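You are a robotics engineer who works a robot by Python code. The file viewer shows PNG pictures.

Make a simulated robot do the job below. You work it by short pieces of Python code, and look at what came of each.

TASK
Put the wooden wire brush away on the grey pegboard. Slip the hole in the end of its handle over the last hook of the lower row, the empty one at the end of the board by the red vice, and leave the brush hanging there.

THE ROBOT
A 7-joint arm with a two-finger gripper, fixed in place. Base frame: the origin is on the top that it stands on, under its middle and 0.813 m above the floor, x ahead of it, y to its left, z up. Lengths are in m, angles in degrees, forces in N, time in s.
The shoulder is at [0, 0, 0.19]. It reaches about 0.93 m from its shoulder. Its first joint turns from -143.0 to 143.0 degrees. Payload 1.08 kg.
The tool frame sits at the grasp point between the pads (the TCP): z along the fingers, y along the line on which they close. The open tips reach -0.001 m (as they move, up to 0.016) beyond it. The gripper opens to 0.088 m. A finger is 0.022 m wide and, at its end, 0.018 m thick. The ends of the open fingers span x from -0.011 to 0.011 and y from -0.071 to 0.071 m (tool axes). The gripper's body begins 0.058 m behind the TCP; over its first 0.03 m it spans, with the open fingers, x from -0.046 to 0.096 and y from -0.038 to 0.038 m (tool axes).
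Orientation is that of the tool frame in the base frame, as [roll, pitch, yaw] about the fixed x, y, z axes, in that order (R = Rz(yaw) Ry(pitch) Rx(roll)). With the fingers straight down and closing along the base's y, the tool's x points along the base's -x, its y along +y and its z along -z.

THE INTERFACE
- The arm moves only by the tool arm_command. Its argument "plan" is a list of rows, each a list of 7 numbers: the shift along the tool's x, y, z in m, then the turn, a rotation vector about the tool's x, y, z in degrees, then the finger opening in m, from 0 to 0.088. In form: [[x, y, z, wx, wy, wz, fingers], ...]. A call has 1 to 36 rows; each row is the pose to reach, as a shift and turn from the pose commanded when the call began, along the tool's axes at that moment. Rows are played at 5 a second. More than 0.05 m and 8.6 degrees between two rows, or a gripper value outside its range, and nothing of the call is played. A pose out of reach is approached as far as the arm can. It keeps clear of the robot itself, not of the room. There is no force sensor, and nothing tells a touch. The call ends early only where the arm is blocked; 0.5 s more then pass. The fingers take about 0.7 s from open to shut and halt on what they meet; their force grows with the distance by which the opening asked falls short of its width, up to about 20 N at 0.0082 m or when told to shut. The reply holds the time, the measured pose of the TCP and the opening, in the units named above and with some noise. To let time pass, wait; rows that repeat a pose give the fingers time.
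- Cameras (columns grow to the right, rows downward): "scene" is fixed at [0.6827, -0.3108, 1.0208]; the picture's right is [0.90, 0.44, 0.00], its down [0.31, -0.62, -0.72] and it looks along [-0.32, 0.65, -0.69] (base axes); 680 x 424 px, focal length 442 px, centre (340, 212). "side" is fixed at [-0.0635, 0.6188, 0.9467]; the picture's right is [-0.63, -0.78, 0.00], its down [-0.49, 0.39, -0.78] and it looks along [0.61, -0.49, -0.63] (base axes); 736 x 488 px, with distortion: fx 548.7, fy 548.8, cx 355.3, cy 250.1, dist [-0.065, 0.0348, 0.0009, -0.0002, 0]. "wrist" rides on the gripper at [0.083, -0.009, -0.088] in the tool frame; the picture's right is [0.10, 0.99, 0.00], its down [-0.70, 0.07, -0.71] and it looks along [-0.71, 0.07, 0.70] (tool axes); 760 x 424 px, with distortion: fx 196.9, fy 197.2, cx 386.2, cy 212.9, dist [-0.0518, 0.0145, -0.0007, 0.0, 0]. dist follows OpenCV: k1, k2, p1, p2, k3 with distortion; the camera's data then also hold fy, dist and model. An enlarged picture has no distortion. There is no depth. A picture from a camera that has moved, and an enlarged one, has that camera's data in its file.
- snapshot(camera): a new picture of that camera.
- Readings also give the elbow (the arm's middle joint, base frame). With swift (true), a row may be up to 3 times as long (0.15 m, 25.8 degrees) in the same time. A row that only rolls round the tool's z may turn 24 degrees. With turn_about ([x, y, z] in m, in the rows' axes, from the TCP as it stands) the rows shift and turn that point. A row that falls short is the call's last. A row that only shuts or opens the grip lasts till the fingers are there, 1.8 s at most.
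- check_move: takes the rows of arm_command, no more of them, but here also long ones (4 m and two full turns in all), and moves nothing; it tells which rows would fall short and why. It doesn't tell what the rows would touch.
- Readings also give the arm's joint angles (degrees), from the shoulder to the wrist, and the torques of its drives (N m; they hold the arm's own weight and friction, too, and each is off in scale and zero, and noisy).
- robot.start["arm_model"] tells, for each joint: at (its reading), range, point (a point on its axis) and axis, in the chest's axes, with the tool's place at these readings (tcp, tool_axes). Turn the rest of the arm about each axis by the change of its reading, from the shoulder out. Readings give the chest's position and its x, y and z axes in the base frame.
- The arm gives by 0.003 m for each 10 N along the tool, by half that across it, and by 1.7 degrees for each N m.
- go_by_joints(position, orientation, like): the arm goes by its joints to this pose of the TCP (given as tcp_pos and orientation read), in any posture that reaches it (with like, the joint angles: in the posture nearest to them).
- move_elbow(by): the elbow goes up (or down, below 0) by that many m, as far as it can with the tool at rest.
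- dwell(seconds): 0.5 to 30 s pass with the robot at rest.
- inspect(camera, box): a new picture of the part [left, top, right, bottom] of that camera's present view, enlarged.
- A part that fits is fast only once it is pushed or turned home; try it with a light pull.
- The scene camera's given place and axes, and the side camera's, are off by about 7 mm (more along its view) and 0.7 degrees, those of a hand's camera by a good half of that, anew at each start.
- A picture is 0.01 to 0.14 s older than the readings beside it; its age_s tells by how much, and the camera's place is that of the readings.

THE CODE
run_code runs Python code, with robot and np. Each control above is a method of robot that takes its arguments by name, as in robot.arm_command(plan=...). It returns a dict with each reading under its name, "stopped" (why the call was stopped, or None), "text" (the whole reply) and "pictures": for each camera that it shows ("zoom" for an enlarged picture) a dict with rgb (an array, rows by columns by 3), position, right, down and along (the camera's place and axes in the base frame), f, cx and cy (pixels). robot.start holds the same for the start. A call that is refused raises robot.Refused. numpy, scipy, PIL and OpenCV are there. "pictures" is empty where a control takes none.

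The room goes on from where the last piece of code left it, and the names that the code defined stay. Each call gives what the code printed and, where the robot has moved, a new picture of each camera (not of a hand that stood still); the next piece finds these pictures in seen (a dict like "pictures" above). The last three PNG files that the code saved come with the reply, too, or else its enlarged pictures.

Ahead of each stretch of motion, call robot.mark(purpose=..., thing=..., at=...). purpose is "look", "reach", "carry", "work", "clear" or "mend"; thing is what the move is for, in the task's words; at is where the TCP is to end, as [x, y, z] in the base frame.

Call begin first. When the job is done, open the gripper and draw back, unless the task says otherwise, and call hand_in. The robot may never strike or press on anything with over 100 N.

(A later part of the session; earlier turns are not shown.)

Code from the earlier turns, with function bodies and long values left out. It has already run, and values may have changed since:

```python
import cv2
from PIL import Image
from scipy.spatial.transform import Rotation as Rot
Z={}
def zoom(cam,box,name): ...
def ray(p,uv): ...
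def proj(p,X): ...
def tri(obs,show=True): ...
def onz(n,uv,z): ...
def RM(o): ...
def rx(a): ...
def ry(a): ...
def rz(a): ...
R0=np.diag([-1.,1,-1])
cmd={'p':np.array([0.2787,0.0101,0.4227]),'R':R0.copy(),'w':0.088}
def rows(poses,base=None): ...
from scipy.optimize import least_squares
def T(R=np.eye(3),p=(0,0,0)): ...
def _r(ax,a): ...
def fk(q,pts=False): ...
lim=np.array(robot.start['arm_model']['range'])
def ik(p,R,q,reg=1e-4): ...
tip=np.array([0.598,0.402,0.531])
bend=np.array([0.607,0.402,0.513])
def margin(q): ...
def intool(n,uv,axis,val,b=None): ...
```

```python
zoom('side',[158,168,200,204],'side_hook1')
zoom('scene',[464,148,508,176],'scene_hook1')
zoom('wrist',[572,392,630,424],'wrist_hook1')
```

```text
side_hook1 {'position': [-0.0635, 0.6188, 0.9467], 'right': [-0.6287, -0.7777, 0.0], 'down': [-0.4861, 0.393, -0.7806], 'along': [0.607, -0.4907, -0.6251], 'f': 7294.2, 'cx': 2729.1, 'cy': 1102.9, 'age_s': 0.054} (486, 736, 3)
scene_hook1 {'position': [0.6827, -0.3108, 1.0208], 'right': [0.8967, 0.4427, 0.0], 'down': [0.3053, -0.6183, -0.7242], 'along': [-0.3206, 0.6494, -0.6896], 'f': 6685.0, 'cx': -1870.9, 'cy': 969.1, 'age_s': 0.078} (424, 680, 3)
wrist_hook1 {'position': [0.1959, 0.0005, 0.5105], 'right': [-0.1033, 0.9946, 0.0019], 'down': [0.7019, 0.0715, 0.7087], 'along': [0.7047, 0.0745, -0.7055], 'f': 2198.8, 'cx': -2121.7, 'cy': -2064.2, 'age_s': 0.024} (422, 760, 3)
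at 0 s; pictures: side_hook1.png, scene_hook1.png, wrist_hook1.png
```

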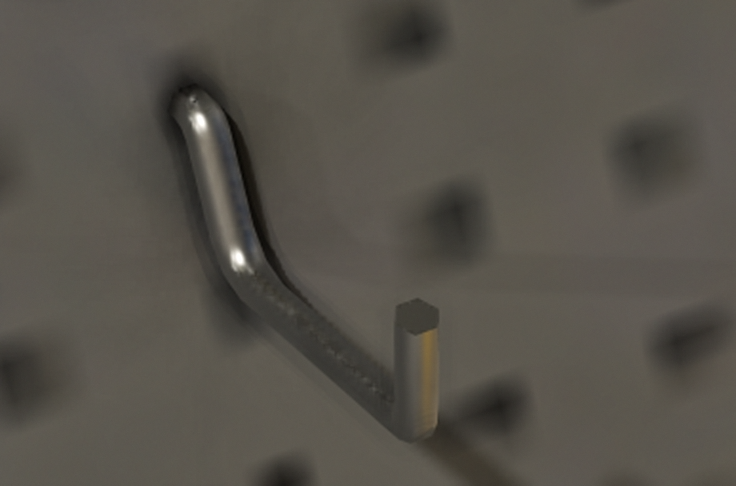

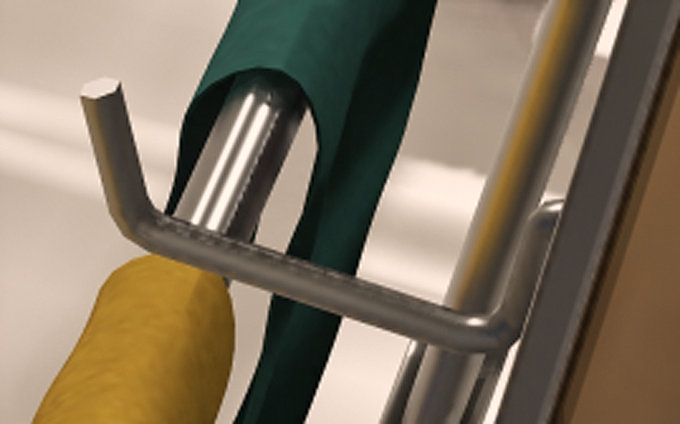

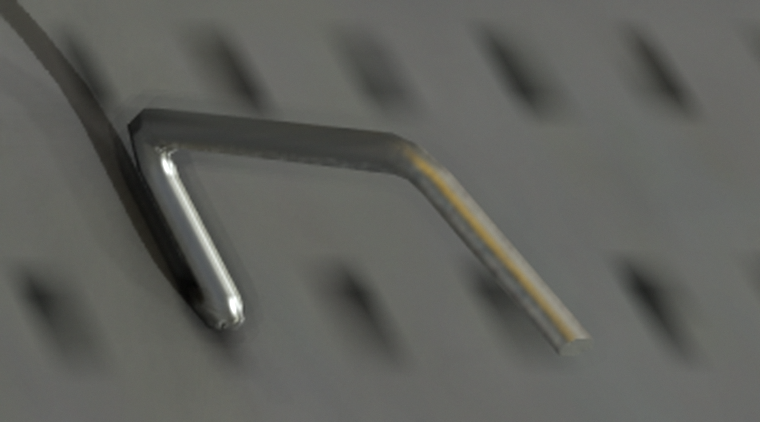

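```python
F={'tip':[('side_hook1',(417.5,316)),('scene_hook1',(100.5,88.5)),('wrist_hook1',(574,346))],
'bend':[('side_hook1',(415,428)),('scene_hook1',(137,230)),('wrist_hook1',(408,155))],
'root':[('side_hook1',(244,277)),('scene_hook1',(498,338)),('wrist_hook1',(142,127))],
'hole':[('side_end0',(385.5,228)),('scene_end0',(214,155)),('wrist_end0',(385,202.5))]}
H={k:tri(o[:2]) for k,o in F.items()}
for a,b in (('bend','tip'),('root','bend')):
    d=H[b]-H[a];print(a,b,np.round(d*1000,1),np.linalg.norm(d)*1000,np.degrees(np.arctan2(d[2],-d[0])))
# top view of the brush from the scene zoom
p=Z['scene_brush0'];xs=np.arange(0.24,0.56,0.00025);ys=np.arange(0.16,0.06,-0.00025)
X,Y=np.meshgrid(xs,ys);P=np.stack([X,Y,np.full_like(X,0.0216)],-1)-p['position']
u=p['cx']+p['f']*(P@p['right'])/(P@p['along']);v=p['cy']+p['f']*(P@p['down'])/(P@p['along'])
im=cv2.remap(p['rgb'],u.astype('f4'),v.astype('f4'),cv2.INTER_CUBIC)
for k in range(0,28,2): 
    x=int((0.2715+k*0.01-0.24)/0.00025);cv2.line(im,(x,0),(x,40),(0,0,0),1);cv2.putText(im,str(k),(x+2,55),0,0.5,(0,0,0),1)
Image.fromarray(im).save('top.png')
Lg=0.16
for alpha in (10,15,20):
  Rg=ry(alpha)@R0
  for sw,yaw in ((55,-125),(20,200)):
    g=np.array([0.271+Lg,0.112,0.025])
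    P=[(g+[0,0,0.1],Rg,0.06),(g,Rg,0.06),(g+[0,0,0.1],Rg,0.02)]
    Rb=ry(-26)@rz(180+sw);e=tip+0.03*np.array([-.44,0,.9])+Rb@[Lg,0,0]
    for s in (0.25,0.5,0.75,1):
        P.append(((g+[0,0,0.1])*(1-s)+e*s,ry(-26*s)@rz(yaw*s)@Rg,0.02))
    for th,h,s in ((26,bend,sw),(41,bend,sw),(56,bend,sw),(71,bend,sw),(87,bend,sw),(87,bend+[.012,0,0],sw),(87,bend+[.015,0,0],sw/2),(87,bend+[.015,0,0],0)):
        Rb=ry(-th)@rz(180+s);P.append((h+Rb@[Lg,0,0],Rb@Rg,0.02))
    P.append((P[-1][0]-0.1*P[-1][1][:,2],Rb@Rg,0.06))
    print(alpha,sw,robot.check_move(plan=rows(P))['text'])
```

```text
[0.602  0.3981 0.5296] res mm [[-1.2, -1.1, -1.4], [1.2, 1.1, 1.4]]
[0.6106 0.3982 0.5109] res mm [[-1.1, -1.0, -1.2], [1.1, 1.0, 1.2]]
[0.6554 0.3986 0.5087] res mm [[-1.3, -1.2, -1.5], [1.3, 1.2, 1.5]]
[0.2714 0.1111 0.0211] res mm [[1.8, 1.5, -0.1], [-1.8, -1.5, 0.1]]
bend tip [-8.6 -0.1 18.7] 20.619886370298826 65.33308835831738
root bend [-44.7  -0.5   2.2] 44.801394857617964 2.802552844043114
10 55 would fall short: row 11, 12, 13, 14, 15, 16 (row 11: joint 3, 7 at its end (1 is at the shoulder); short by 0.006 m and 4.0 degrees; another posture of the arm reaches the last pose)
10 20 would fall short: row 7, 15, 16 (row 7: joint 6 at its end (1 is at the shoulder); short by 0.09 m and 254.0 degrees; another posture of the arm reaches the last pose)
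15 55 would fall short: row 15 (row 15: joint 7 at its end (1 is at the shoulder); short by 0.063 m and 277.0 degrees; another posture of the arm reaches the last pose)
15 20 would fall short: row 7, 15 (row 7: joint 6 at its end (1 is at the shoulder); short by 0.091 m and 254.0 degrees; another posture of the arm reaches the last pose)
20 55 would fall short: row 15 (row 15: joint 7 at its end (1 is at the shoulder); short by 0.062 m and 275.0 degrees; another posture of the arm reaches the last pose)
20 20 would fall short: row 7, 15, 16 (row 7: joint 6 at its end (1 is at the shoulder); short by 0.091 m and 258.0 degrees; another posture of the arm reaches the last pose)
at 0 s; pictures: scene, wrist, side, top.png
```

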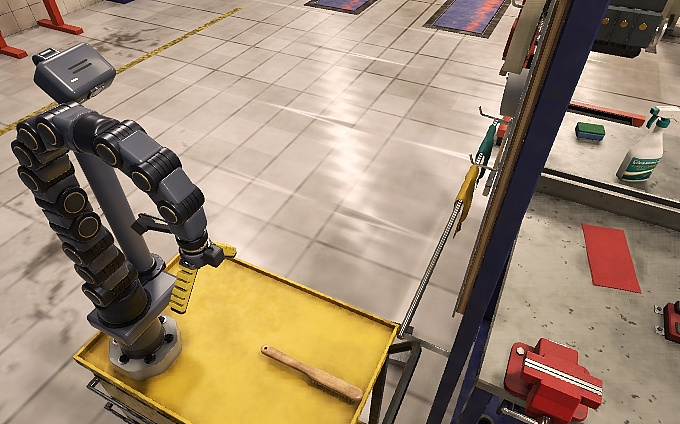

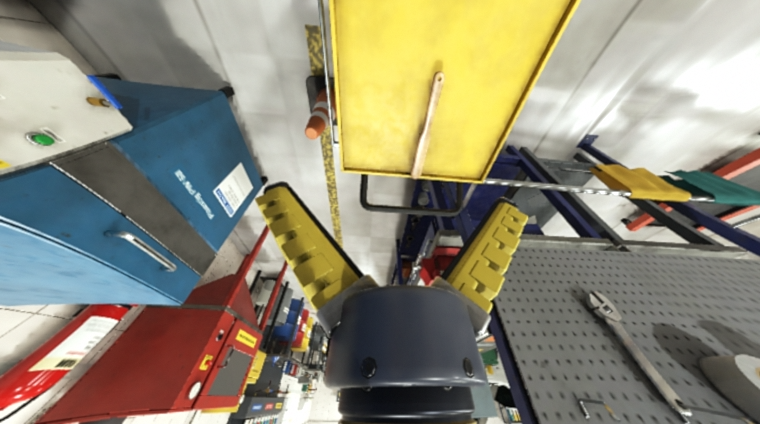

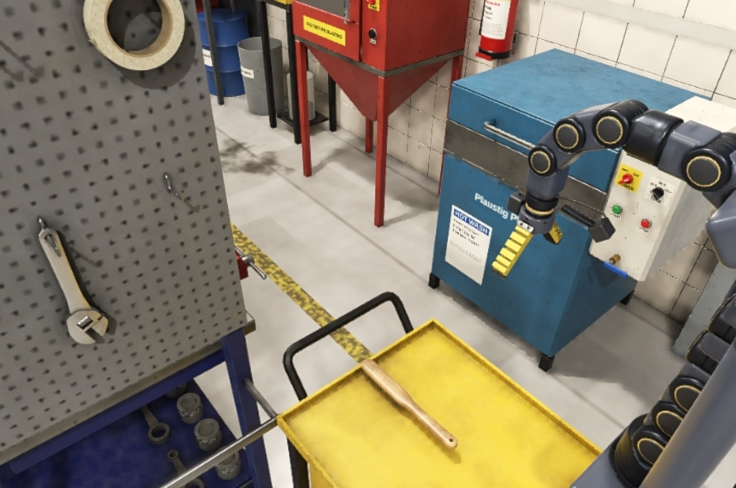

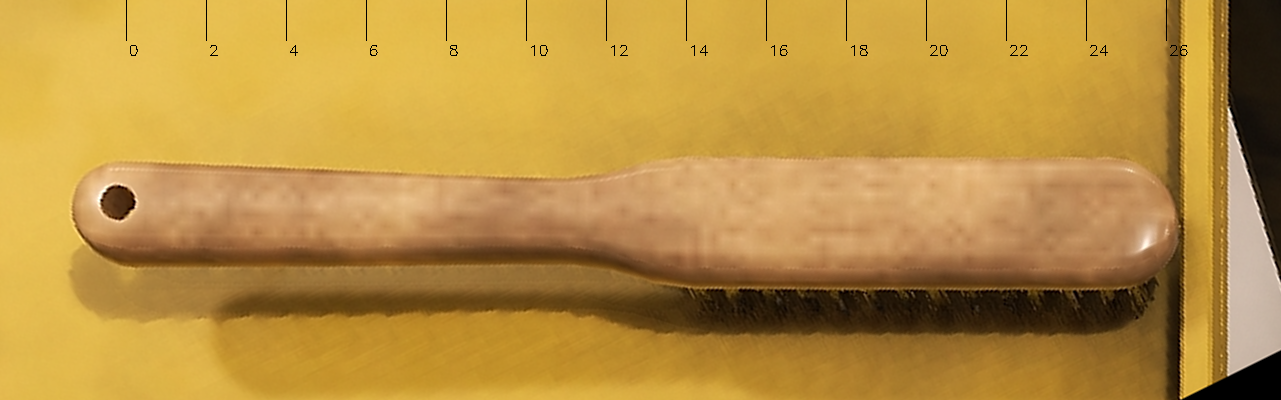

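```python
def rows(poses,base=None):
    b=base or cmd;out=[];last=np.zeros(3)
    for p,R,w in poses:
        v=Rot.from_matrix(b['R'].T@R).as_rotvec(degrees=True);n=np.linalg.norm(v)
        if n>90:
            v2=v*(n-360)/n
            if np.linalg.norm(v2-last)<np.linalg.norm(v-last): v=v2
        last=v;out.append(list(map(float,np.r_[b['R'].T@(np.array(p)-b['p']),v,w])))
    return out
Lg=0.16
for alpha in (12,16,20):
  Rg=ry(alpha)@R0
  for sw,yaw in ((50,-130),(55,-125),(62,-118),(15,195)):
    g=np.array([0.271+Lg,0.112,0.025])
    P=[(g+[0,0,0.1],Rg,0.06),(g,Rg,0.06),(g+[0,0,0.1],Rg,0.02)]
    Rb=ry(-25)@rz(180+sw);e=tip+0.03*np.array([-.42,0,.91])+Rb@[Lg,0,0]
    for s in (0.25,0.5,0.75,1):
        P.append(((g+[0,0,0.1])*(1-s)+e*s,ry(-25*s)@rz(yaw*s)@Rg,0.02))
    for th,h,s in ((25,bend,sw),(41,bend,sw),(56,bend,sw),(71,bend,sw),(87,bend,sw),(87,bend+[.012,0,0],sw),(87,bend+[.015,0,0],sw/2),(87,bend+[.015,0,0],0)):
        Rb=ry(-th)@rz(180+s);P.append((h+Rb@[Lg,0,0],Rb@Rg,0.02))
    P.append((P[-1][0]-0.1*P[-1][1][:,2],Rb@Rg,0.06))
    print(alpha,sw,robot.check_move(plan=rows(P))['text'])
```

```text
12 50 would fall short: row 11, 12, 13, 14, 15, 16 (row 11: joint 3, 7 at its end (1 is at the shoulder); short by 0.012 m and 8.0 degrees; another posture of the arm reaches the last pose)
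12 55 would fall short: row 11, 12, 13, 14, 15 (row 11: joint 3, 7 at its end (1 is at the shoulder); short by 0.004 m and 2.0 degrees; another posture of the arm reaches the last pose)
12 62 would fall short: row 7, 12, 13, 14, 15 (row 7: joint 6 at its end (1 is at the shoulder); short by 0.015 m and 4.0 degrees; another posture of the arm reaches the last pose)
12 15 every row is in reach
16 50 would fall short: row 11 (row 11: joint 3, 7 at its end (1 is at the shoulder); short by 0.008 m and 4.0 degrees; another posture of the arm reaches the last pose)
16 55 every row is in reach
16 62 every row is in reach
16 15 every row is in reach
20 50 every row is in reach
20 55 every row is in reach
20 62 every row is in reach
20 15 every row is in reach
at 0 s; pictures: scene, wrist, side
```

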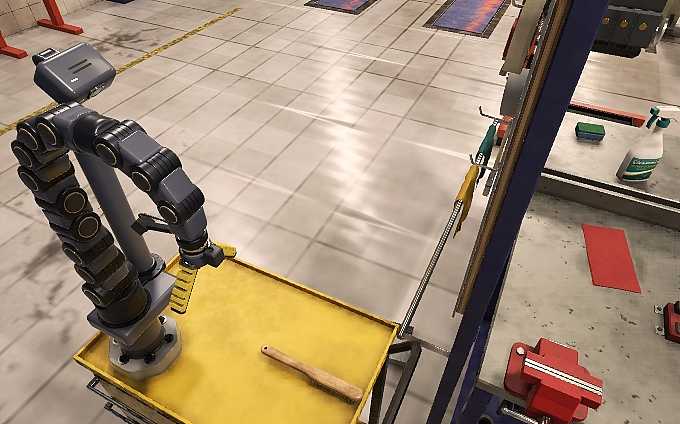

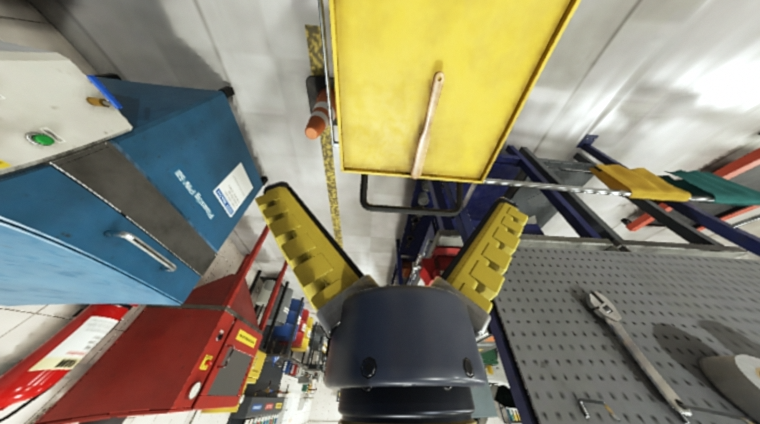

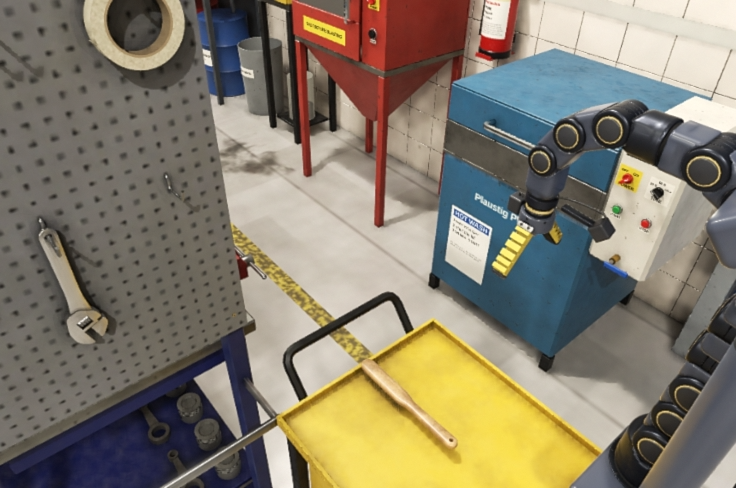

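```python
from scipy.spatial.transform import Slerp
LOG=[]
def slerp(A,B,s): return A@Rot.from_rotvec(s*Rot.from_matrix(A.T@B).as_rotvec()).as_matrix()
def ease(n,k=1.0):
    t=np.arange(1,n+1)/n; return (1-k)*t+k*(1-np.cos(np.pi*t))/2
def bez(P,s):
    P=[np.array(p,float) for p in P]
    while len(P)>1: P=[a*(1-s)+b*s for a,b in zip(P,P[1:])]
    return P[0]
def steps(poses):
    ps=[(cmd['p'],cmd['R'],0)]+list(poses)
    return max(np.linalg.norm(np.array(a[0])-b[0]) for a,b in zip(ps,ps[1:])),max(np.degrees(Rot.from_matrix(a[1].T@b[1]).magnitude()) for a,b in zip(ps,ps[1:]))
def go(poses):
    print('max step',np.round(steps(poses),4),len(poses))
    r=robot.arm_command(plan=rows(poses))
    cmd['p'],cmd['R'],cmd['w']=np.array(poses[-1][0],float),poses[-1][1].copy(),poses[-1][2]
    print(r['text']);print('stopped',r['stopped'])
    print('err mm',np.round(1000*(np.array(r['tcp_pos'])-cmd['p']),1),'deg',np.round(Rot.from_matrix(RM(r['orientation'])@cmd['R'].T).as_rotvec(degrees=True),2))
    LOG.append((dict(cmd),r));return r
alpha=18;Rg=ry(alpha)@R0
g=np.array([0.431,0.111,0.024]);pre=g-0.075*Rg[:,2]
p0=cmd['p'].copy()
P=[(bez([p0,pre-0.13*Rg[:,2],pre],s),slerp(R0,Rg,min(1,s*1.2)),0.088-0.026*min(1,s*1.3)) for s in ease(14,0.8)]
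robot.mark(purpose='reach',thing='wooden wire brush',at=g.tolist())
r=go(P)
```

```text
max step [0.0449 2.2312] 14
time_s: 3.2
tcp_pos: [0.4536, 0.1122, 0.0971]
orientation: [179.9, -18.0, -179.8]
width: 0.0635
joint angles: [-5.5, 22.8, -4.9, 12.4, 8.1, 26.3, 11.2]
joint torques: [-0.98, -9.49, 0.52, -2.18, 0.21, 0.15, -0.01]
elbow: [0.3761, 0.076, 0.4174]
joints allow a turn about the tool's z of: [160.0, -200.0]
chest position: [-0.0019, -0.0004, 0.2738]
chest axes: [[1.0, 0.0, 0.0], [0.0, 1.0, 0.0], [0.0, 0.0, 1.0]]
stopped None
err mm [-0.6  1.2  1.8] deg [0.1  0.   0.17]
at 3 s; pictures: scene, wrist, side
```

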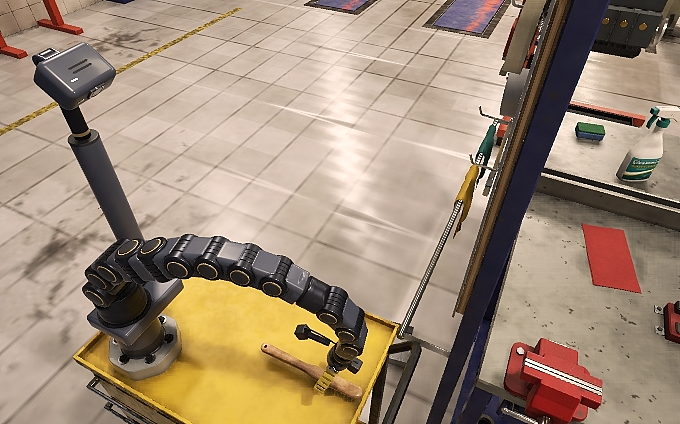

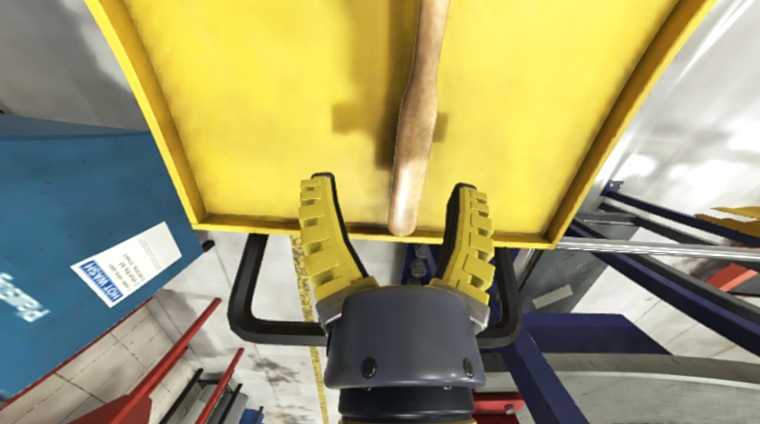

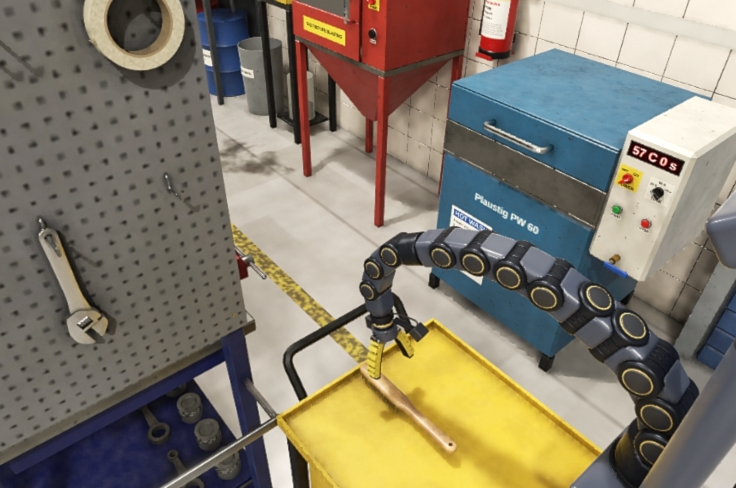

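```python
Z['wrist1']=seen['wrist'];print({a:b for a,b in seen['wrist'].items() if a!='rgb'})
zoom('side',[335,305,455,405],'side_g1')
zoom('scene',[275,315,395,410],'scene_g1')
zoom('wrist',[280,130,520,290],'wrist_g1')
```

```text
{'position': array([0.4031, 0.1037, 0.2044]), 'right': array([-0.0985,  0.9945,  0.0346]), 'down': array([0.8857, 0.0718, 0.4587]), 'along': array([ 0.4537,  0.0758, -0.888 ]), 'f': 196.9, 'cx': 386.2, 'cy': 212.9, 'fy': 197.2, 'dist': array([-0.0518,  0.0145, -0.0007,  0.    ,  0.    ]), 'model': 'radial', 'age_s': 0.025}
side_g1 {'position': [-0.0635, 0.6188, 0.9467], 'right': [-0.6287, -0.7777, 0.0], 'down': [-0.4861, 0.393, -0.7806], 'along': [0.607, -0.4907, -0.6251], 'f': 2644.6, 'cx': 175.2, 'cy': -264.6, 'age_s': 0.055} (486, 736, 3)
scene_g1 {'position': [0.6827, -0.3108, 1.0208], 'right': [0.8967, 0.4427, 0.0], 'down': [0.3053, -0.6183, -0.7242], 'along': [-0.3206, 0.6494, -0.6896], 'f': 1970.3, 'cx': 362.3, 'cy': -459.7, 'age_s': 0.079} (424, 680, 3)
wrist_g1 {'position': [0.4031, 0.1037, 0.2046], 'right': [-0.0987, 0.9945, 0.0347], 'down': [0.8855, 0.0719, 0.4589], 'along': [0.4539, 0.076, -0.8878], 'f': 505.3, 'cx': 342.6, 'cy': 218.0, 'age_s': 0.025} (422, 760, 3)
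at 3 s; pictures: side_g1.png, scene_g1.png, wrist_g1.png
```

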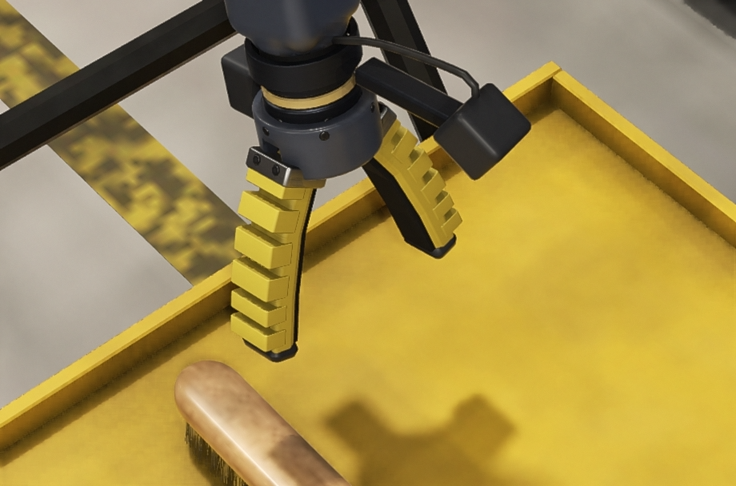

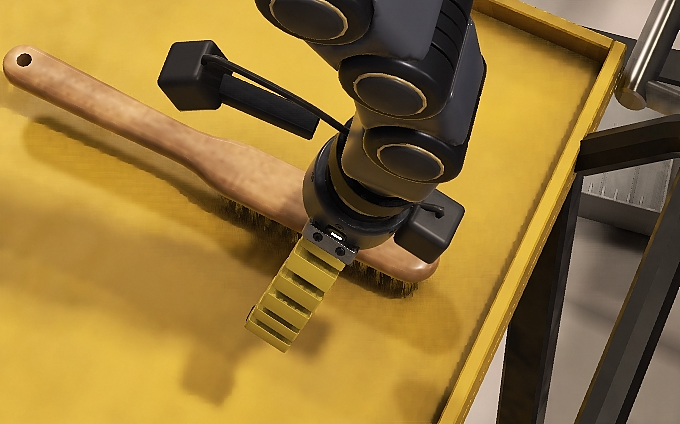

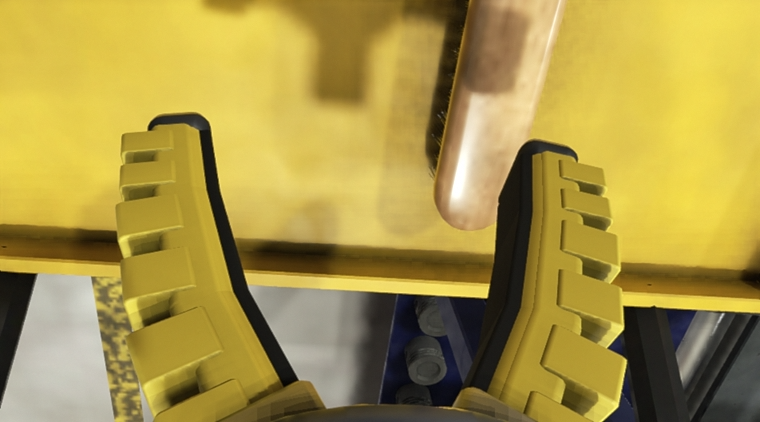

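```python
def zoomq(cam,box,name):
    r=robot.inspect(camera=cam,box=box); p=r['pictures']['zoom']; p['tcp']=np.array(r['tcp_pos']) if 'tcp_pos' in r else None; p['ori']=r.get('orientation');p['cam']=cam; Z[name]=p;return p
def sheet(names,fn,cols=2):
    ims=[]
    for n in names:
        im=np.zeros((490,760,3),np.uint8);a=Z[n]['rgb'];im[:a.shape[0],:a.shape[1]]=a;cv2.putText(im,n,(5,20),0,0.6,(255,0,0),2);ims.append(im)
    while len(ims)%cols: ims.append(np.zeros_like(ims[0]))
    Image.fromarray(np.vstack([np.hstack(ims[i:i+cols]) for i in range(0,len(ims),cols)])).save(fn)
zoom('side',[240,385,340,455],'side_A')
zoom('scene',[360,295,450,355],'scene_A')
zoom('wrist',[500,205,610,275],'wrist1_A')
print(robot.snapshot(camera='side').keys())
```

```text
side_A {'position': [-0.0635, 0.6188, 0.9467], 'right': [-0.6287, -0.7777, 0.0], 'down': [-0.4861, 0.393, -0.7806], 'along': [0.607, -0.4907, -0.6251], 'f': 3730.3, 'cx': 816.1, 'cy': -919.8, 'age_s': 0.055} (486, 736, 3)
scene_A {'position': [0.6827, -0.3108, 1.0208], 'right': [0.8967, 0.4427, 0.0], 'down': [0.3053, -0.6183, -0.7242], 'along': [-0.3206, 0.6494, -0.6896], 'f': 3119.7, 'cx': -119.3, 'cy': -586.5, 'age_s': 0.079} (424, 680, 3)
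wrist1_A {'position': [0.4031, 0.1037, 0.2046], 'right': [-0.0987, 0.9945, 0.0347], 'down': [0.8855, 0.0719, 0.4589], 'along': [0.4539, 0.076, -0.8878], 'f': 1133.8, 'cx': -628.1, 'cy': 46.0, 'age_s': 0.025} (422, 760, 3)
dict_keys(['stopped', 'text', 'taken', 'pictures'])
at 3 s; pictures: side_A.png, scene_A.png, wrist1_A.png
```

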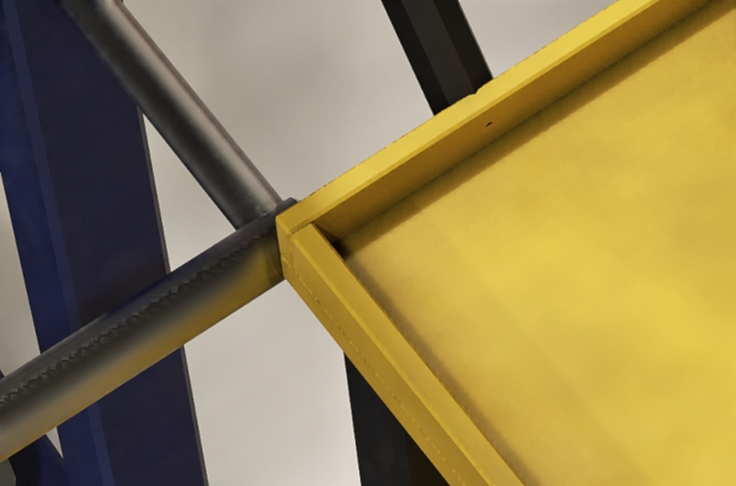

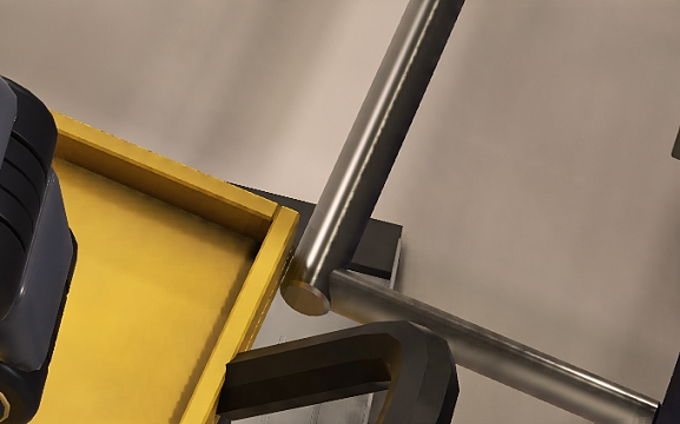

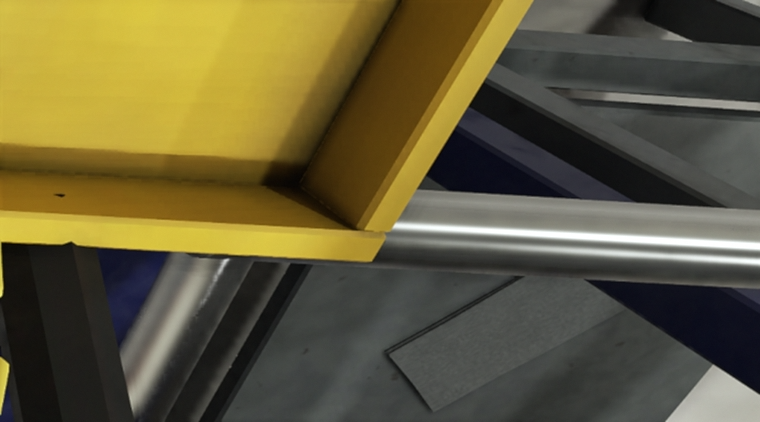

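```python
zoom('wrist',[140,190,250,260],'wrist1_B')
zoom('wrist',[340,0,500,245],'wrist1_brush')
zoom('scene',[60,300,220,400],'scene_base')
```

```text
wrist1_B {'position': [0.4031, 0.1037, 0.2046], 'right': [-0.0987, 0.9945, 0.0347], 'down': [0.8855, 0.0719, 0.4589], 'along': [0.4539, 0.076, -0.8878], 'f': 1133.8, 'cx': 1524.2, 'cy': 136.3, 'age_s': 0.025} (422, 760, 3)
wrist1_brush {'position': [0.4031, 0.1037, 0.2046], 'right': [-0.0987, 0.9945, 0.0347], 'down': [0.8855, 0.0719, 0.4589], 'along': [0.4539, 0.076, -0.8878], 'f': 325.7, 'cx': 321.2, 'cy': 367.3, 'age_s': 0.025} (422, 760, 3)
scene_base {'position': [0.6827, -0.3108, 1.0208], 'right': [0.8967, 0.4427, 0.0], 'down': [0.3053, -0.6183, -0.7242], 'along': [-0.3206, 0.6494, -0.6896], 'f': 1871.8, 'cx': 1188.0, 'cy': -373.1, 'age_s': 0.079} (424, 680, 3)
at 3 s; pictures: wrist1_B.png, wrist1_brush.png, scene_base.png
```

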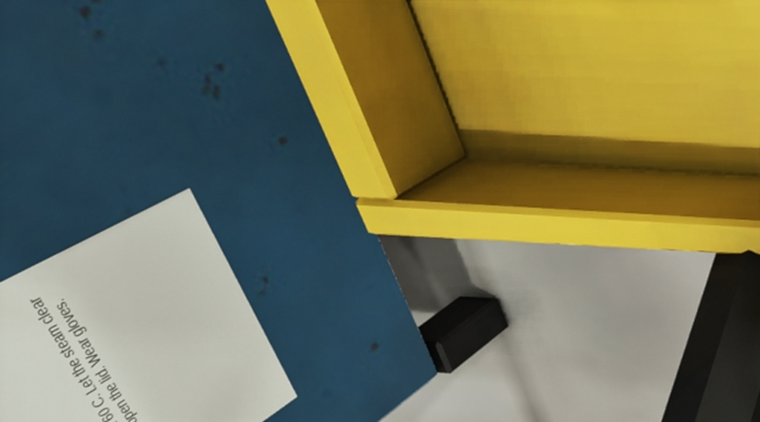

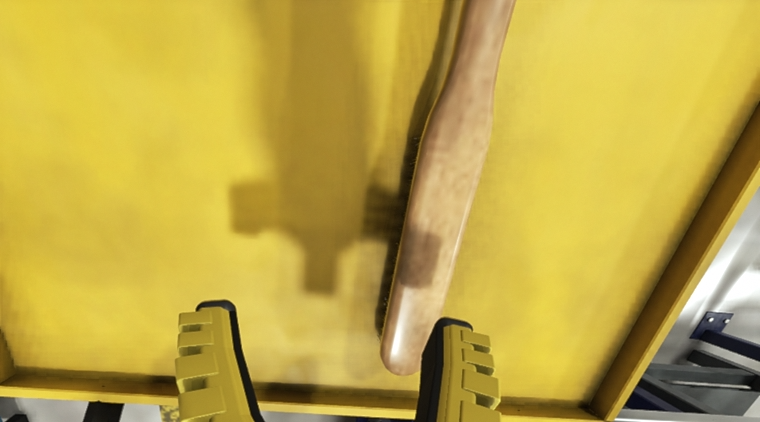

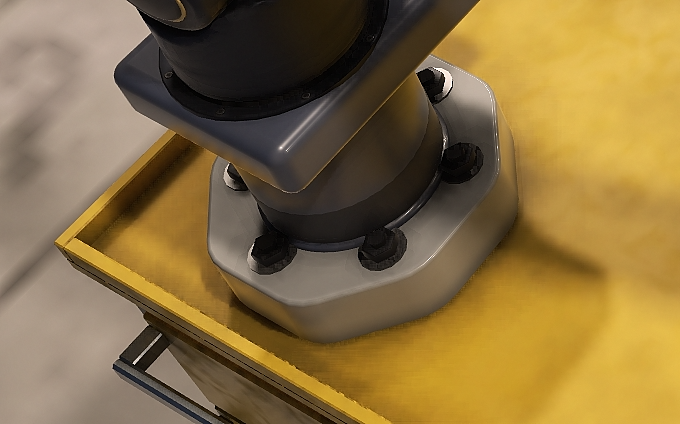

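```python
def camof(n): return 'wrist' if n.startswith('wrist') else 'side' if n.startswith('side') else 'scene'
def corr(p,c):
    q=dict(p);B=np.c_[p['right'],p['down'],p['along']];U,_,V=np.linalg.svd(B);B=U@V
    q['position']=p['position']+B@c[:3];B=B@Rot.from_rotvec(c[3:]).as_matrix()
    q['right'],q['down'],q['along']=B.T;return q
def toolpose_from_wrist(p):
    B=np.c_[p['right'],p['down'],p['along']];return B,p['position']
TP={0:(np.array([0.2787,0.0101,0.4227]),RM([-180,0.03,-180])),1:(np.array([0.4536,0.1122,0.0971]),RM([179.9,-18.0,-179.8]))}
W={k:list(v) for k,v in F.items()}
W.update({'Ait':[('side_A',(313,223)),('scene_A',(274,218)),('wrist1_A',(361,231))],
'Aib':[('wrist1_A',(302,188)),('scene_A',(257,241))],
'Aot':[('side_A',(276,215)),('scene_A',(299,212)),('wrist1_A',(372,262)),('wrist_brush0',(557,400))],
'Bit':[('side_g1',(552,76)),('wrist1_B',(396,199)),('wrist_brush0',(122,359))],
'Bib':[('side_g1',(551,107)),('wrist1_B',(466,157)),('wrist_brush0',(125,346))],
'Bot':[('side_g1',(552,62)),('wrist1_B',(366,232)),('wrist_brush0',(113,366))],
'mark':[('side_A',(489,124)),('wrist1_A',(60,195))]})
# screws: (picture, pose, sx, sy, uv)
S=[('side_fing0',0,-1,1,(234,183)),('side_fing0',0,1,1,(266,200)),('side_g1',1,-1,1,(257,160)),('side_g1',1,1,1,(275,169.5)),
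('scene_fing0',0,1,-1,(314,203)),('scene_fing0',0,-1,-1,(334,212)),('scene_g1',1,1,-1,(318,237)),('scene_g1',1,-1,-1,(341,252))]
# mirrored finger points in the wrist camera: (picture, pose, uv at -y, uv at +y)
M=[('wrist_fing0',0,(45,82),(712,125)),('wrist_fing0',0,(197,352),(622,345)),('wrist_g1',1,(121,134),(604,169)),('wrist_g1',1,(187,125),(543,152)),('wrist_g1',1,(222,348),(541,364))]
TL={}  # points fixed in the tool: name -> [(picture,pose,uv)]
def bundle(show=True):
    global CC,XW,XT
    names=list(W);tn=list(TL)
    x0=np.r_[np.zeros(18),np.concatenate([tri(W[k],False) for k in names]),[0.006,0.033,-0.068],np.concatenate([intool(m[0],m[3],0,0.011,{'p':TP[m[1]][0],'R':TP[m[1]][1]}) for m in M]),np.zeros(6*len(TP)),np.tile([0.15,0,0.04],len(tn))]
    def un(x):
        C={'scene':x[:6],'side':x[6:12],'wrist':x[12:18]};i=18
        X={k:x[i+3*j:i+3*j+3] for j,k in enumerate(names)};i+=3*len(names)
        s=x[i:i+3];i+=3;m=x[i:i+3*len(M)].reshape(-1,3);i+=3*len(M)
        dp=x[i:i+6*len(TP)].reshape(-1,6);i+=6*len(TP)
        return C,X,s,m,dp,{k:x[i+3*j:i+3*j+3] for j,k in enumerate(tn)}
    def f(x,lab=False):
        C,X,s,m,dp,Xt=un(x);r=[];L=[];cache={}
        def e(n,P,uv,sig=2.0,l=''):
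            if n not in cache: cache[n]=corr(Z[n],C[camof(n)])
            q=cache[n];d=proj(q,P)-uv;sg=np.hypot(sig,q['f']*(0.0008 if camof(n)=='wrist' and l[:1]!='M' else 0.0001));r.extend(d/sg);L.append((l,n,np.round(d,1).tolist()))
        tp={k:(TP[k][0]+dp[j,:3],Rot.from_rotvec(dp[j,3:]).as_matrix()@TP[k][1]) for j,k in enumerate(TP)}
        for k in names:
            for n,uv in W[k]: e(n,X[k],uv,l=k)
        for n,k,sx,sy,uv in S: e(n,tp[k][0]+tp[k][1]@(s*[sx,sy,1]),uv,1.5,l='S')
        for (n,k,a,b),P in zip(M,m):
            e(n,TP[k][0]+TP[k][1]@(P*[1,-1,1]),a,3,'M');e(n,TP[k][0]+TP[k][1]@P,b,3,'M');r.append((P[0]-0.011)/0.001)
        for t in tn:
            for n,k,uv in TL[t]: e(n,tp[k][0]+tp[k][1]@Xt[t],uv,1.5,l=t)
        for c,sc in (('scene',1),('side',1),('wrist',.6)):
            r.extend(C[c][:3]/(sc*np.array([.005,.005,.008])));r.extend(C[c][3:]/np.radians(.55*sc))
        r.extend((dp/np.r_[[.0004]*3,[.001]*3]).ravel())
        r+= [X['Aib'][2]/.001,X['Bib'][2]/.001,(X['Aot'][2]-X['Bot'][2])/.0003,(X['Ait'][2]-X['Bit'][2])/.0003]
        return L if lab else np.array(r)
    s=least_squares(f,x0,x_scale=0.001,loss='soft_l1',f_scale=2)
    CC,XW,sc,m,dp,XT=un(s.x)
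    if show:
        print('cost',s.cost)
        for c in CC: print(c,np.round(CC[c][:3]*1000,1),np.round(np.degrees(CC[c][3:]),2))
        for k in XW: print(k,np.round(XW[k],4))
        for k in XT: print('tool',k,np.round(XT[k],4))
        print('screw',np.round(sc,4));print(np.round(m,4))
        print([l for l in f(s.x,True) if np.hypot(*l[2])>3])
bundle()
def cz(n): return corr(Z[n],CC[camof(n)])
for a,b in (('bend','tip'),('root','bend')):
    d=XW[b]-XW[a];print(a,b,np.round(d*1000,1),np.linalg.norm(d)*1000,np.degrees(np.arctan2(d[2],-d[0])))
```

```text
cost 37.12949156521972
scene [-7.5  3.9 16. ] [ 0.5   0.51 -0.53]
side [ 1.5 -2.2  7.2] [ 0.21 -0.31 -0.23]
wrist [-5.1  0.7  3.4] [-0.38 -0.02  0.27]
tip [0.5977 0.3985 0.5343]
bend [0.6061 0.3986 0.5162]
root [0.6503 0.3993 0.5139]
hole [0.2777 0.1163 0.0367]
Ait [0.5318 0.3295 0.0141]
Aib [0.5297 0.326  0.0009]
Aot [0.5398 0.3363 0.0142]
Bit [ 0.5323 -0.092   0.0141]
Bib [ 5.306e-01 -9.000e-02 -4.000e-04]
Bot [ 0.5399 -0.0997  0.0142]
mark [0.5324 0.2669 0.0062]
screw [ 0.0059  0.0295 -0.0698]
[[ 0.0108  0.0716 -0.0138]
 [ 0.011   0.0299 -0.0631]
 [ 0.0111  0.0522  0.0012]
 [ 0.0111  0.0397  0.006 ]
 [ 0.0112  0.0238 -0.0472]]
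[('Ait', 'scene_A', [-3.0, 0.8]), ('Aib', 'scene_A', [1.8, 2.7]), ('Bib', 'side_g1', [-1.9, -3.9]), ('Bib', 'wrist_brush0', [2.2, 2.4]), ('M', 'wrist_fing0', [0.2, -8.6]), ('M', 'wrist_fing0', [-0.1, 11.0])]
bend tip [-8.5 -0.1 18.1] 20.008100386048472 64.98206376832735
root bend [-44.1  -0.7   2.3] 44.194073732788205 2.9652754358399673
at 3 s; pictures: none, as the robot has not moved
```

```python
def topview(p,z,xr=(0.25,0.56),yr=(0.145,0.085),res=0.00025):
    xs=np.arange(*xr,res);ys=np.arange(*yr,-res)
    X,Y=np.meshgrid(xs,ys);P=np.stack([X,Y,np.full_like(X,z)],-1)-p['position']
    u=p['cx']+p['f']*(P@p['right'])/(P@p['along']);v=p['cy']+p['f']*(P@p['down'])/(P@p['along'])
    return cv2.remap(p['rgb'],u.astype('f4'),v.astype('f4'),cv2.INTER_CUBIC)
ims=[topview(cz(n),0.030) for n in ('scene_brush0','side_brush0','wrist_brush0','wrist1_brush')]
for im in ims:
    for x in (0.30,0.36,0.44,0.50):
        c=int((x-0.25)/0.00025);col=im[:,c-4:c+5].astype(float).mean(1)
        m=np.where((col[:,2]/(col[:,0]+1)>0.42)&(col[:,0]>110))[0]
        if len(m): print(x,round(0.145-m.min()*0.00025,4),round(0.145-m.max()*0.00025,4),end=' | ')
    print()
    cv2.line(im,(0,120),(1300,120),(0,0,255),1)
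Image.fromarray(np.vstack(ims)).save('top.png')
```

```text
0.3 0.1287 0.111 | 0.36 0.1252 0.111 | 0.44 0.1305 0.1035 | 0.5 0.1302 0.103 | 
0.3 0.125 0.1047 | 0.36 0.1255 0.1075 | 0.44 0.1322 0.103 | 0.5 0.1337 0.103 | 
0.3 0.1285 0.1067 | 0.36 0.1307 0.0852 | 0.44 0.1317 0.0852 | 0.5 0.1367 0.0852 | 
0.44 0.1397 0.1355 | 0.5 0.1448 0.0855 |
at 3 s; pictures: top.png
```

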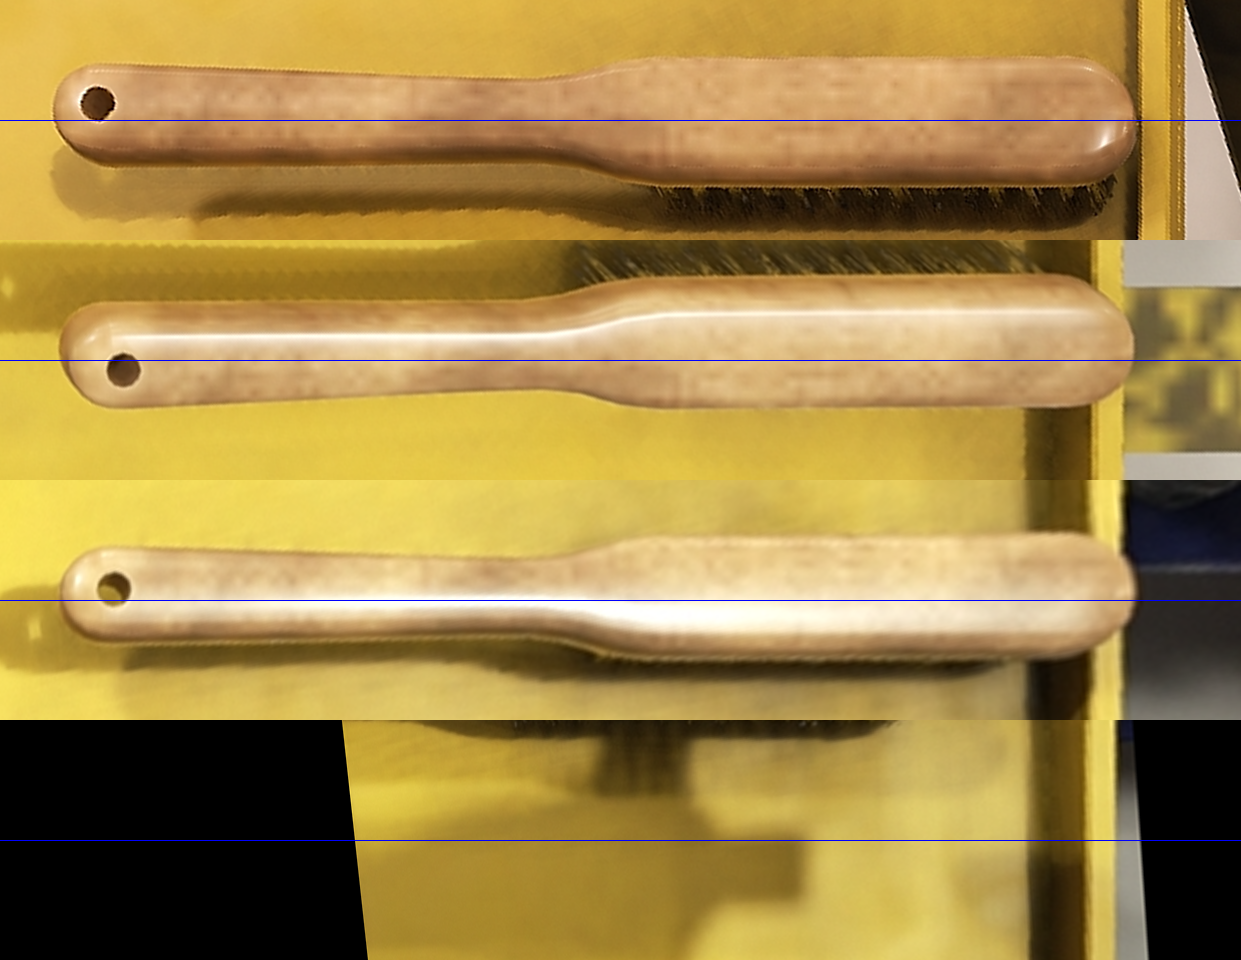

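```python
for c in ('scene','side','wrist'):
    r=robot.snapshot(camera=c);Z[c+'_now']=r['pictures'][c];print(r['text'],r['taken']);Image.fromarray(r['pictures'][c]['rgb']).save(c+'_now.png')
```

```text
taken 
taken 
taken
at 3 s; pictures: scene_now.png, side_now.png, wrist_now.png
```

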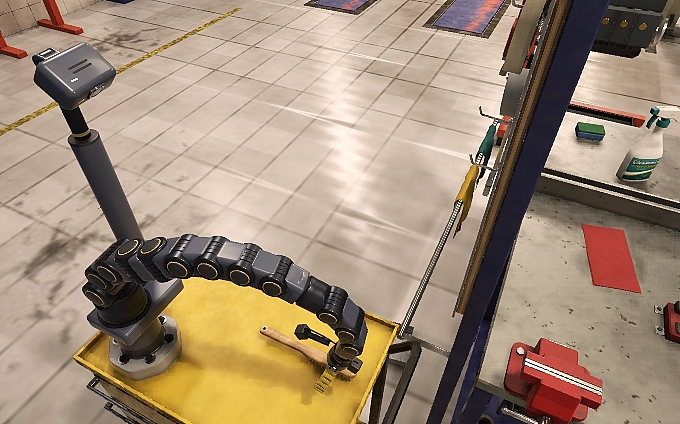

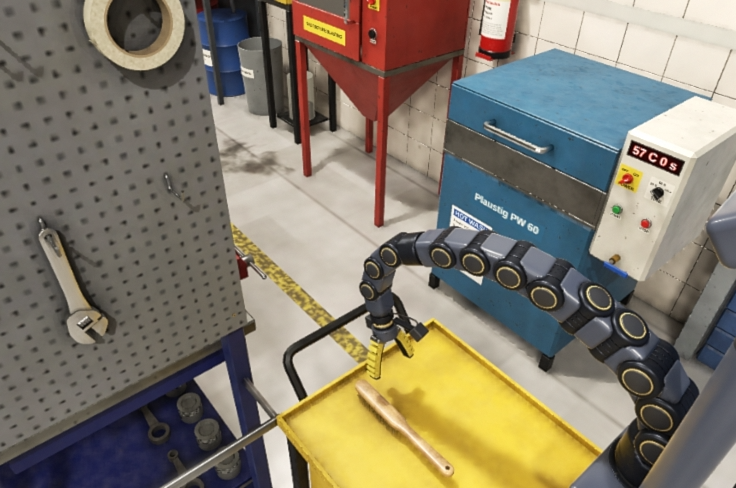

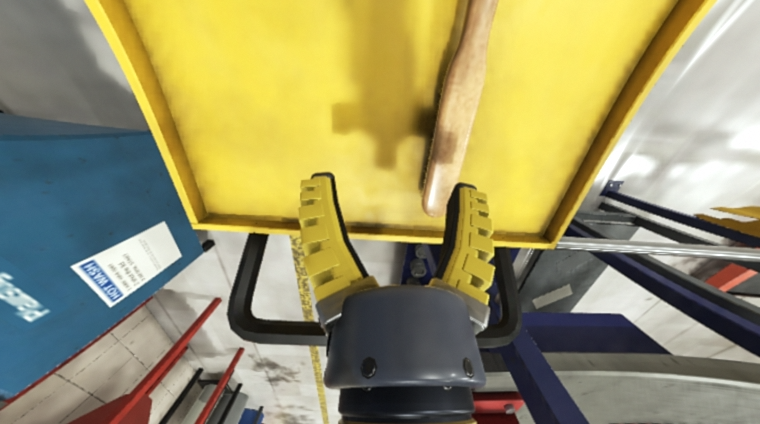

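```python
zoom('side',[345,370,475,485],'side_brush1')
zoom('scene',[250,310,380,395],'scene_brush1')
zoomq('wrist',[390,0,540,230],'wrist1_brush2')
ims=[topview(cz(n),0.030,xr=(0.22,0.53),yr=(0.19,0.125)) for n in ('scene_brush1','side_brush1','wrist1_brush2')]
for im in ims:
    for y in (0.15,0.16,0.17): cv2.line(im,(0,int((0.19-y)/0.00025)),(1300,int((0.19-y)/0.00025)),(0,0,255),1)
Image.fromarray(np.vstack(ims)).save('top.png')
```

```text
side_brush1 {'position': [-0.0635, 0.6188, 0.9467], 'right': [-0.6287, -0.7777, 0.0], 'down': [-0.4861, 0.393, -0.7806], 'along': [0.607, -0.4907, -0.6251], 'f': 2269.8, 'cx': 138.5, 'cy': -497.1, 'age_s': 0.055} (486, 736, 3)
scene_brush1 {'position': [0.6827, -0.3108, 1.0208], 'right': [0.8967, 0.4427, 0.0], 'down': [0.3053, -0.6183, -0.7242], 'along': [-0.3206, 0.6494, -0.6896], 'f': 2202.1, 'cx': 464.7, 'cy': -488.8, 'age_s': 0.079} (424, 680, 3)
at 3 s; pictures: side_brush1.png, scene_brush1.png, top.png
```

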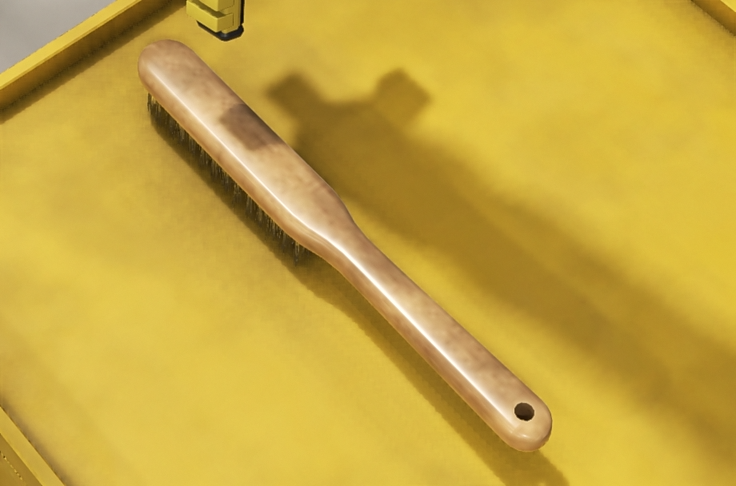

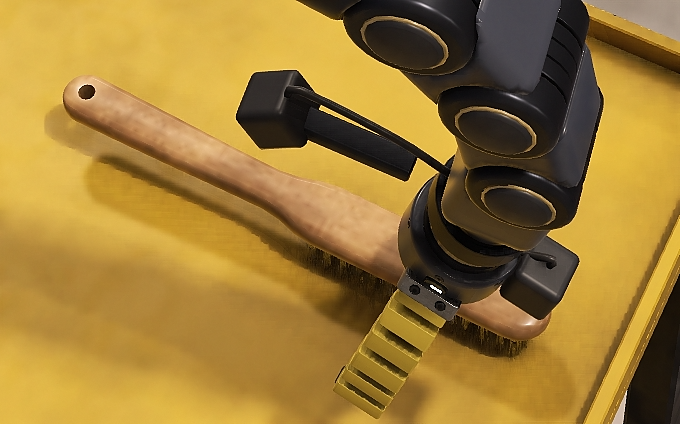

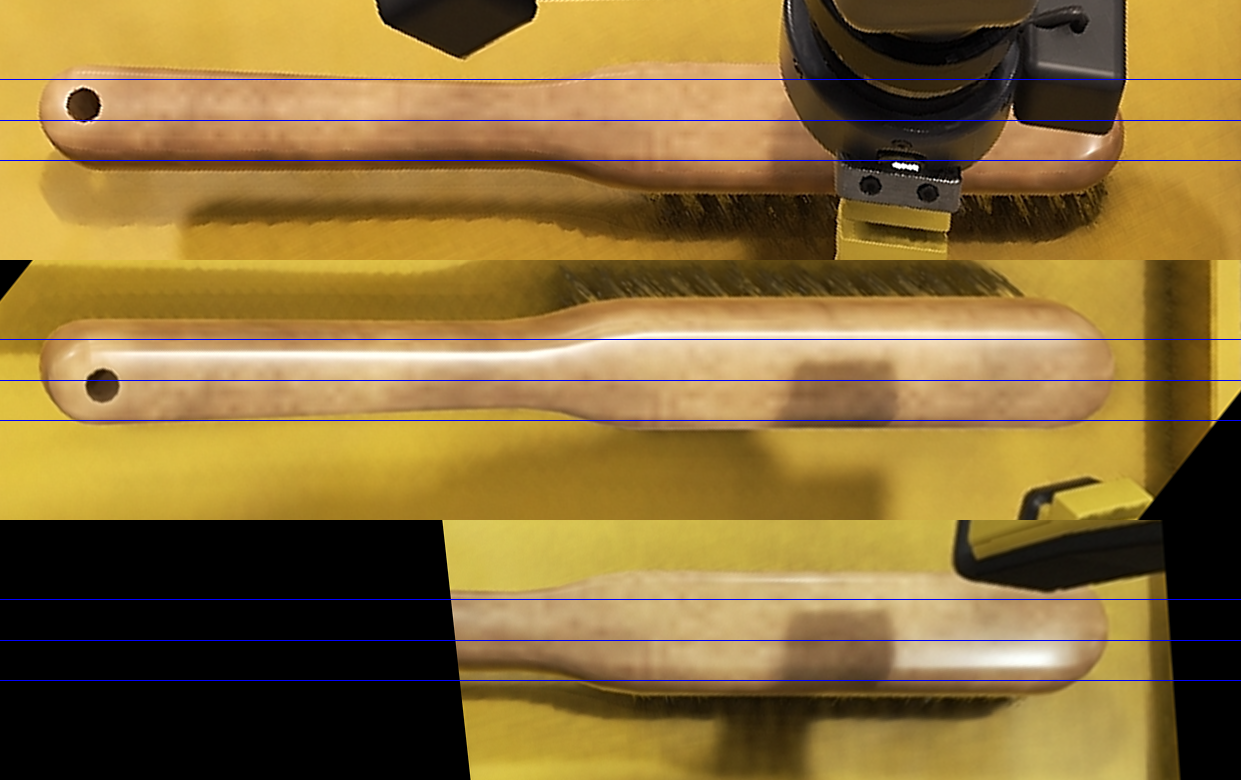

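```python
W['hole1']=[('side_brush1',(524,411)),('scene_brush1',(87,92.5))]
bundle(False);print(XW['hole1'])
b1={'p':TP[1][0],'R':TP[1][1]};b0={'p':TP[0][0],'R':TP[0][1]}
for uv in [(298,381),(248,288),(219,180),(210,122),(200,114),(152,120)]: print(uv,np.round(intool(cz('wrist_g1'),uv,0,0.010,b1),4))
for uv in [(312,270),(128,52),(118,42)]: print(uv,np.round(intool(cz('wrist_fing0'),uv,0,0.010,b0),4))
```

```text
[0.24378868 0.1610982  0.03519039]
(298, 381) [ 0.01   -0.0125 -0.051 ]
(248, 288) [ 0.01   -0.0215 -0.0354]
(219, 180) [ 0.01   -0.0303 -0.0098]
(210, 122) [ 0.01   -0.0354  0.0091]
(200, 114) [ 0.01   -0.0381  0.0118]
(152, 120) [ 0.01   -0.0478  0.0082]
(312, 270) [ 0.01   -0.0153 -0.0515]
(128, 52) [ 0.01   -0.0597 -0.0019]
(118, 42) [ 0.01   -0.063   0.0013]
at 3 s; pictures: none, as the robot has not moved
```

```python
g=np.array([0.4058,0.1613,0.0252]);p0=cmd['p'].copy();zt=Rg[:,2]
P=[(bez([p0,g-0.078*zt,g-0.06*zt,g],s),Rg,0.062) for s in ease(9,0.8)]
for p,_,_ in P: print(np.round(p,3),end=' ')
robot.mark(purpose='reach',thing='wooden wire brush',at=g.tolist())
r=go(P)
```

```text
[0.451 0.118 0.096] [0.445 0.129 0.096] [0.438 0.141 0.094] [0.431 0.151 0.088] [0.425 0.158 0.077] [0.418 0.16  0.063] [0.413 0.161 0.047] [0.408 0.161 0.033] [0.406 0.161 0.025] max step [0.0171 0.    ] 9
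time_s: 5.7
tcp_pos: [0.4061, 0.1606, 0.0253]
orientation: [179.9, -18.0, -179.9]
width: 0.0635
joint angles: [-10.3, 24.1, -6.8, 15.5, 12.4, 20.8, 15.1]
joint torques: [-0.87, -8.56, 0.42, -1.78, 0.26, 0.26, -0.02]
elbow: [0.3645, 0.1196, 0.3756]
joints allow a turn about the tool's z of: [150.0, -200.0]
chest position: [-0.0019, -0.0004, 0.2738]
chest axes: [[1.0, 0.0, 0.0], [0.0, 1.0, 0.0], [0.0, 0.0, 1.0]]
stopped None
err mm [ 0.3 -0.7  0.1] deg [0.1  0.   0.07]
at 6 s; pictures: scene, wrist, side
```

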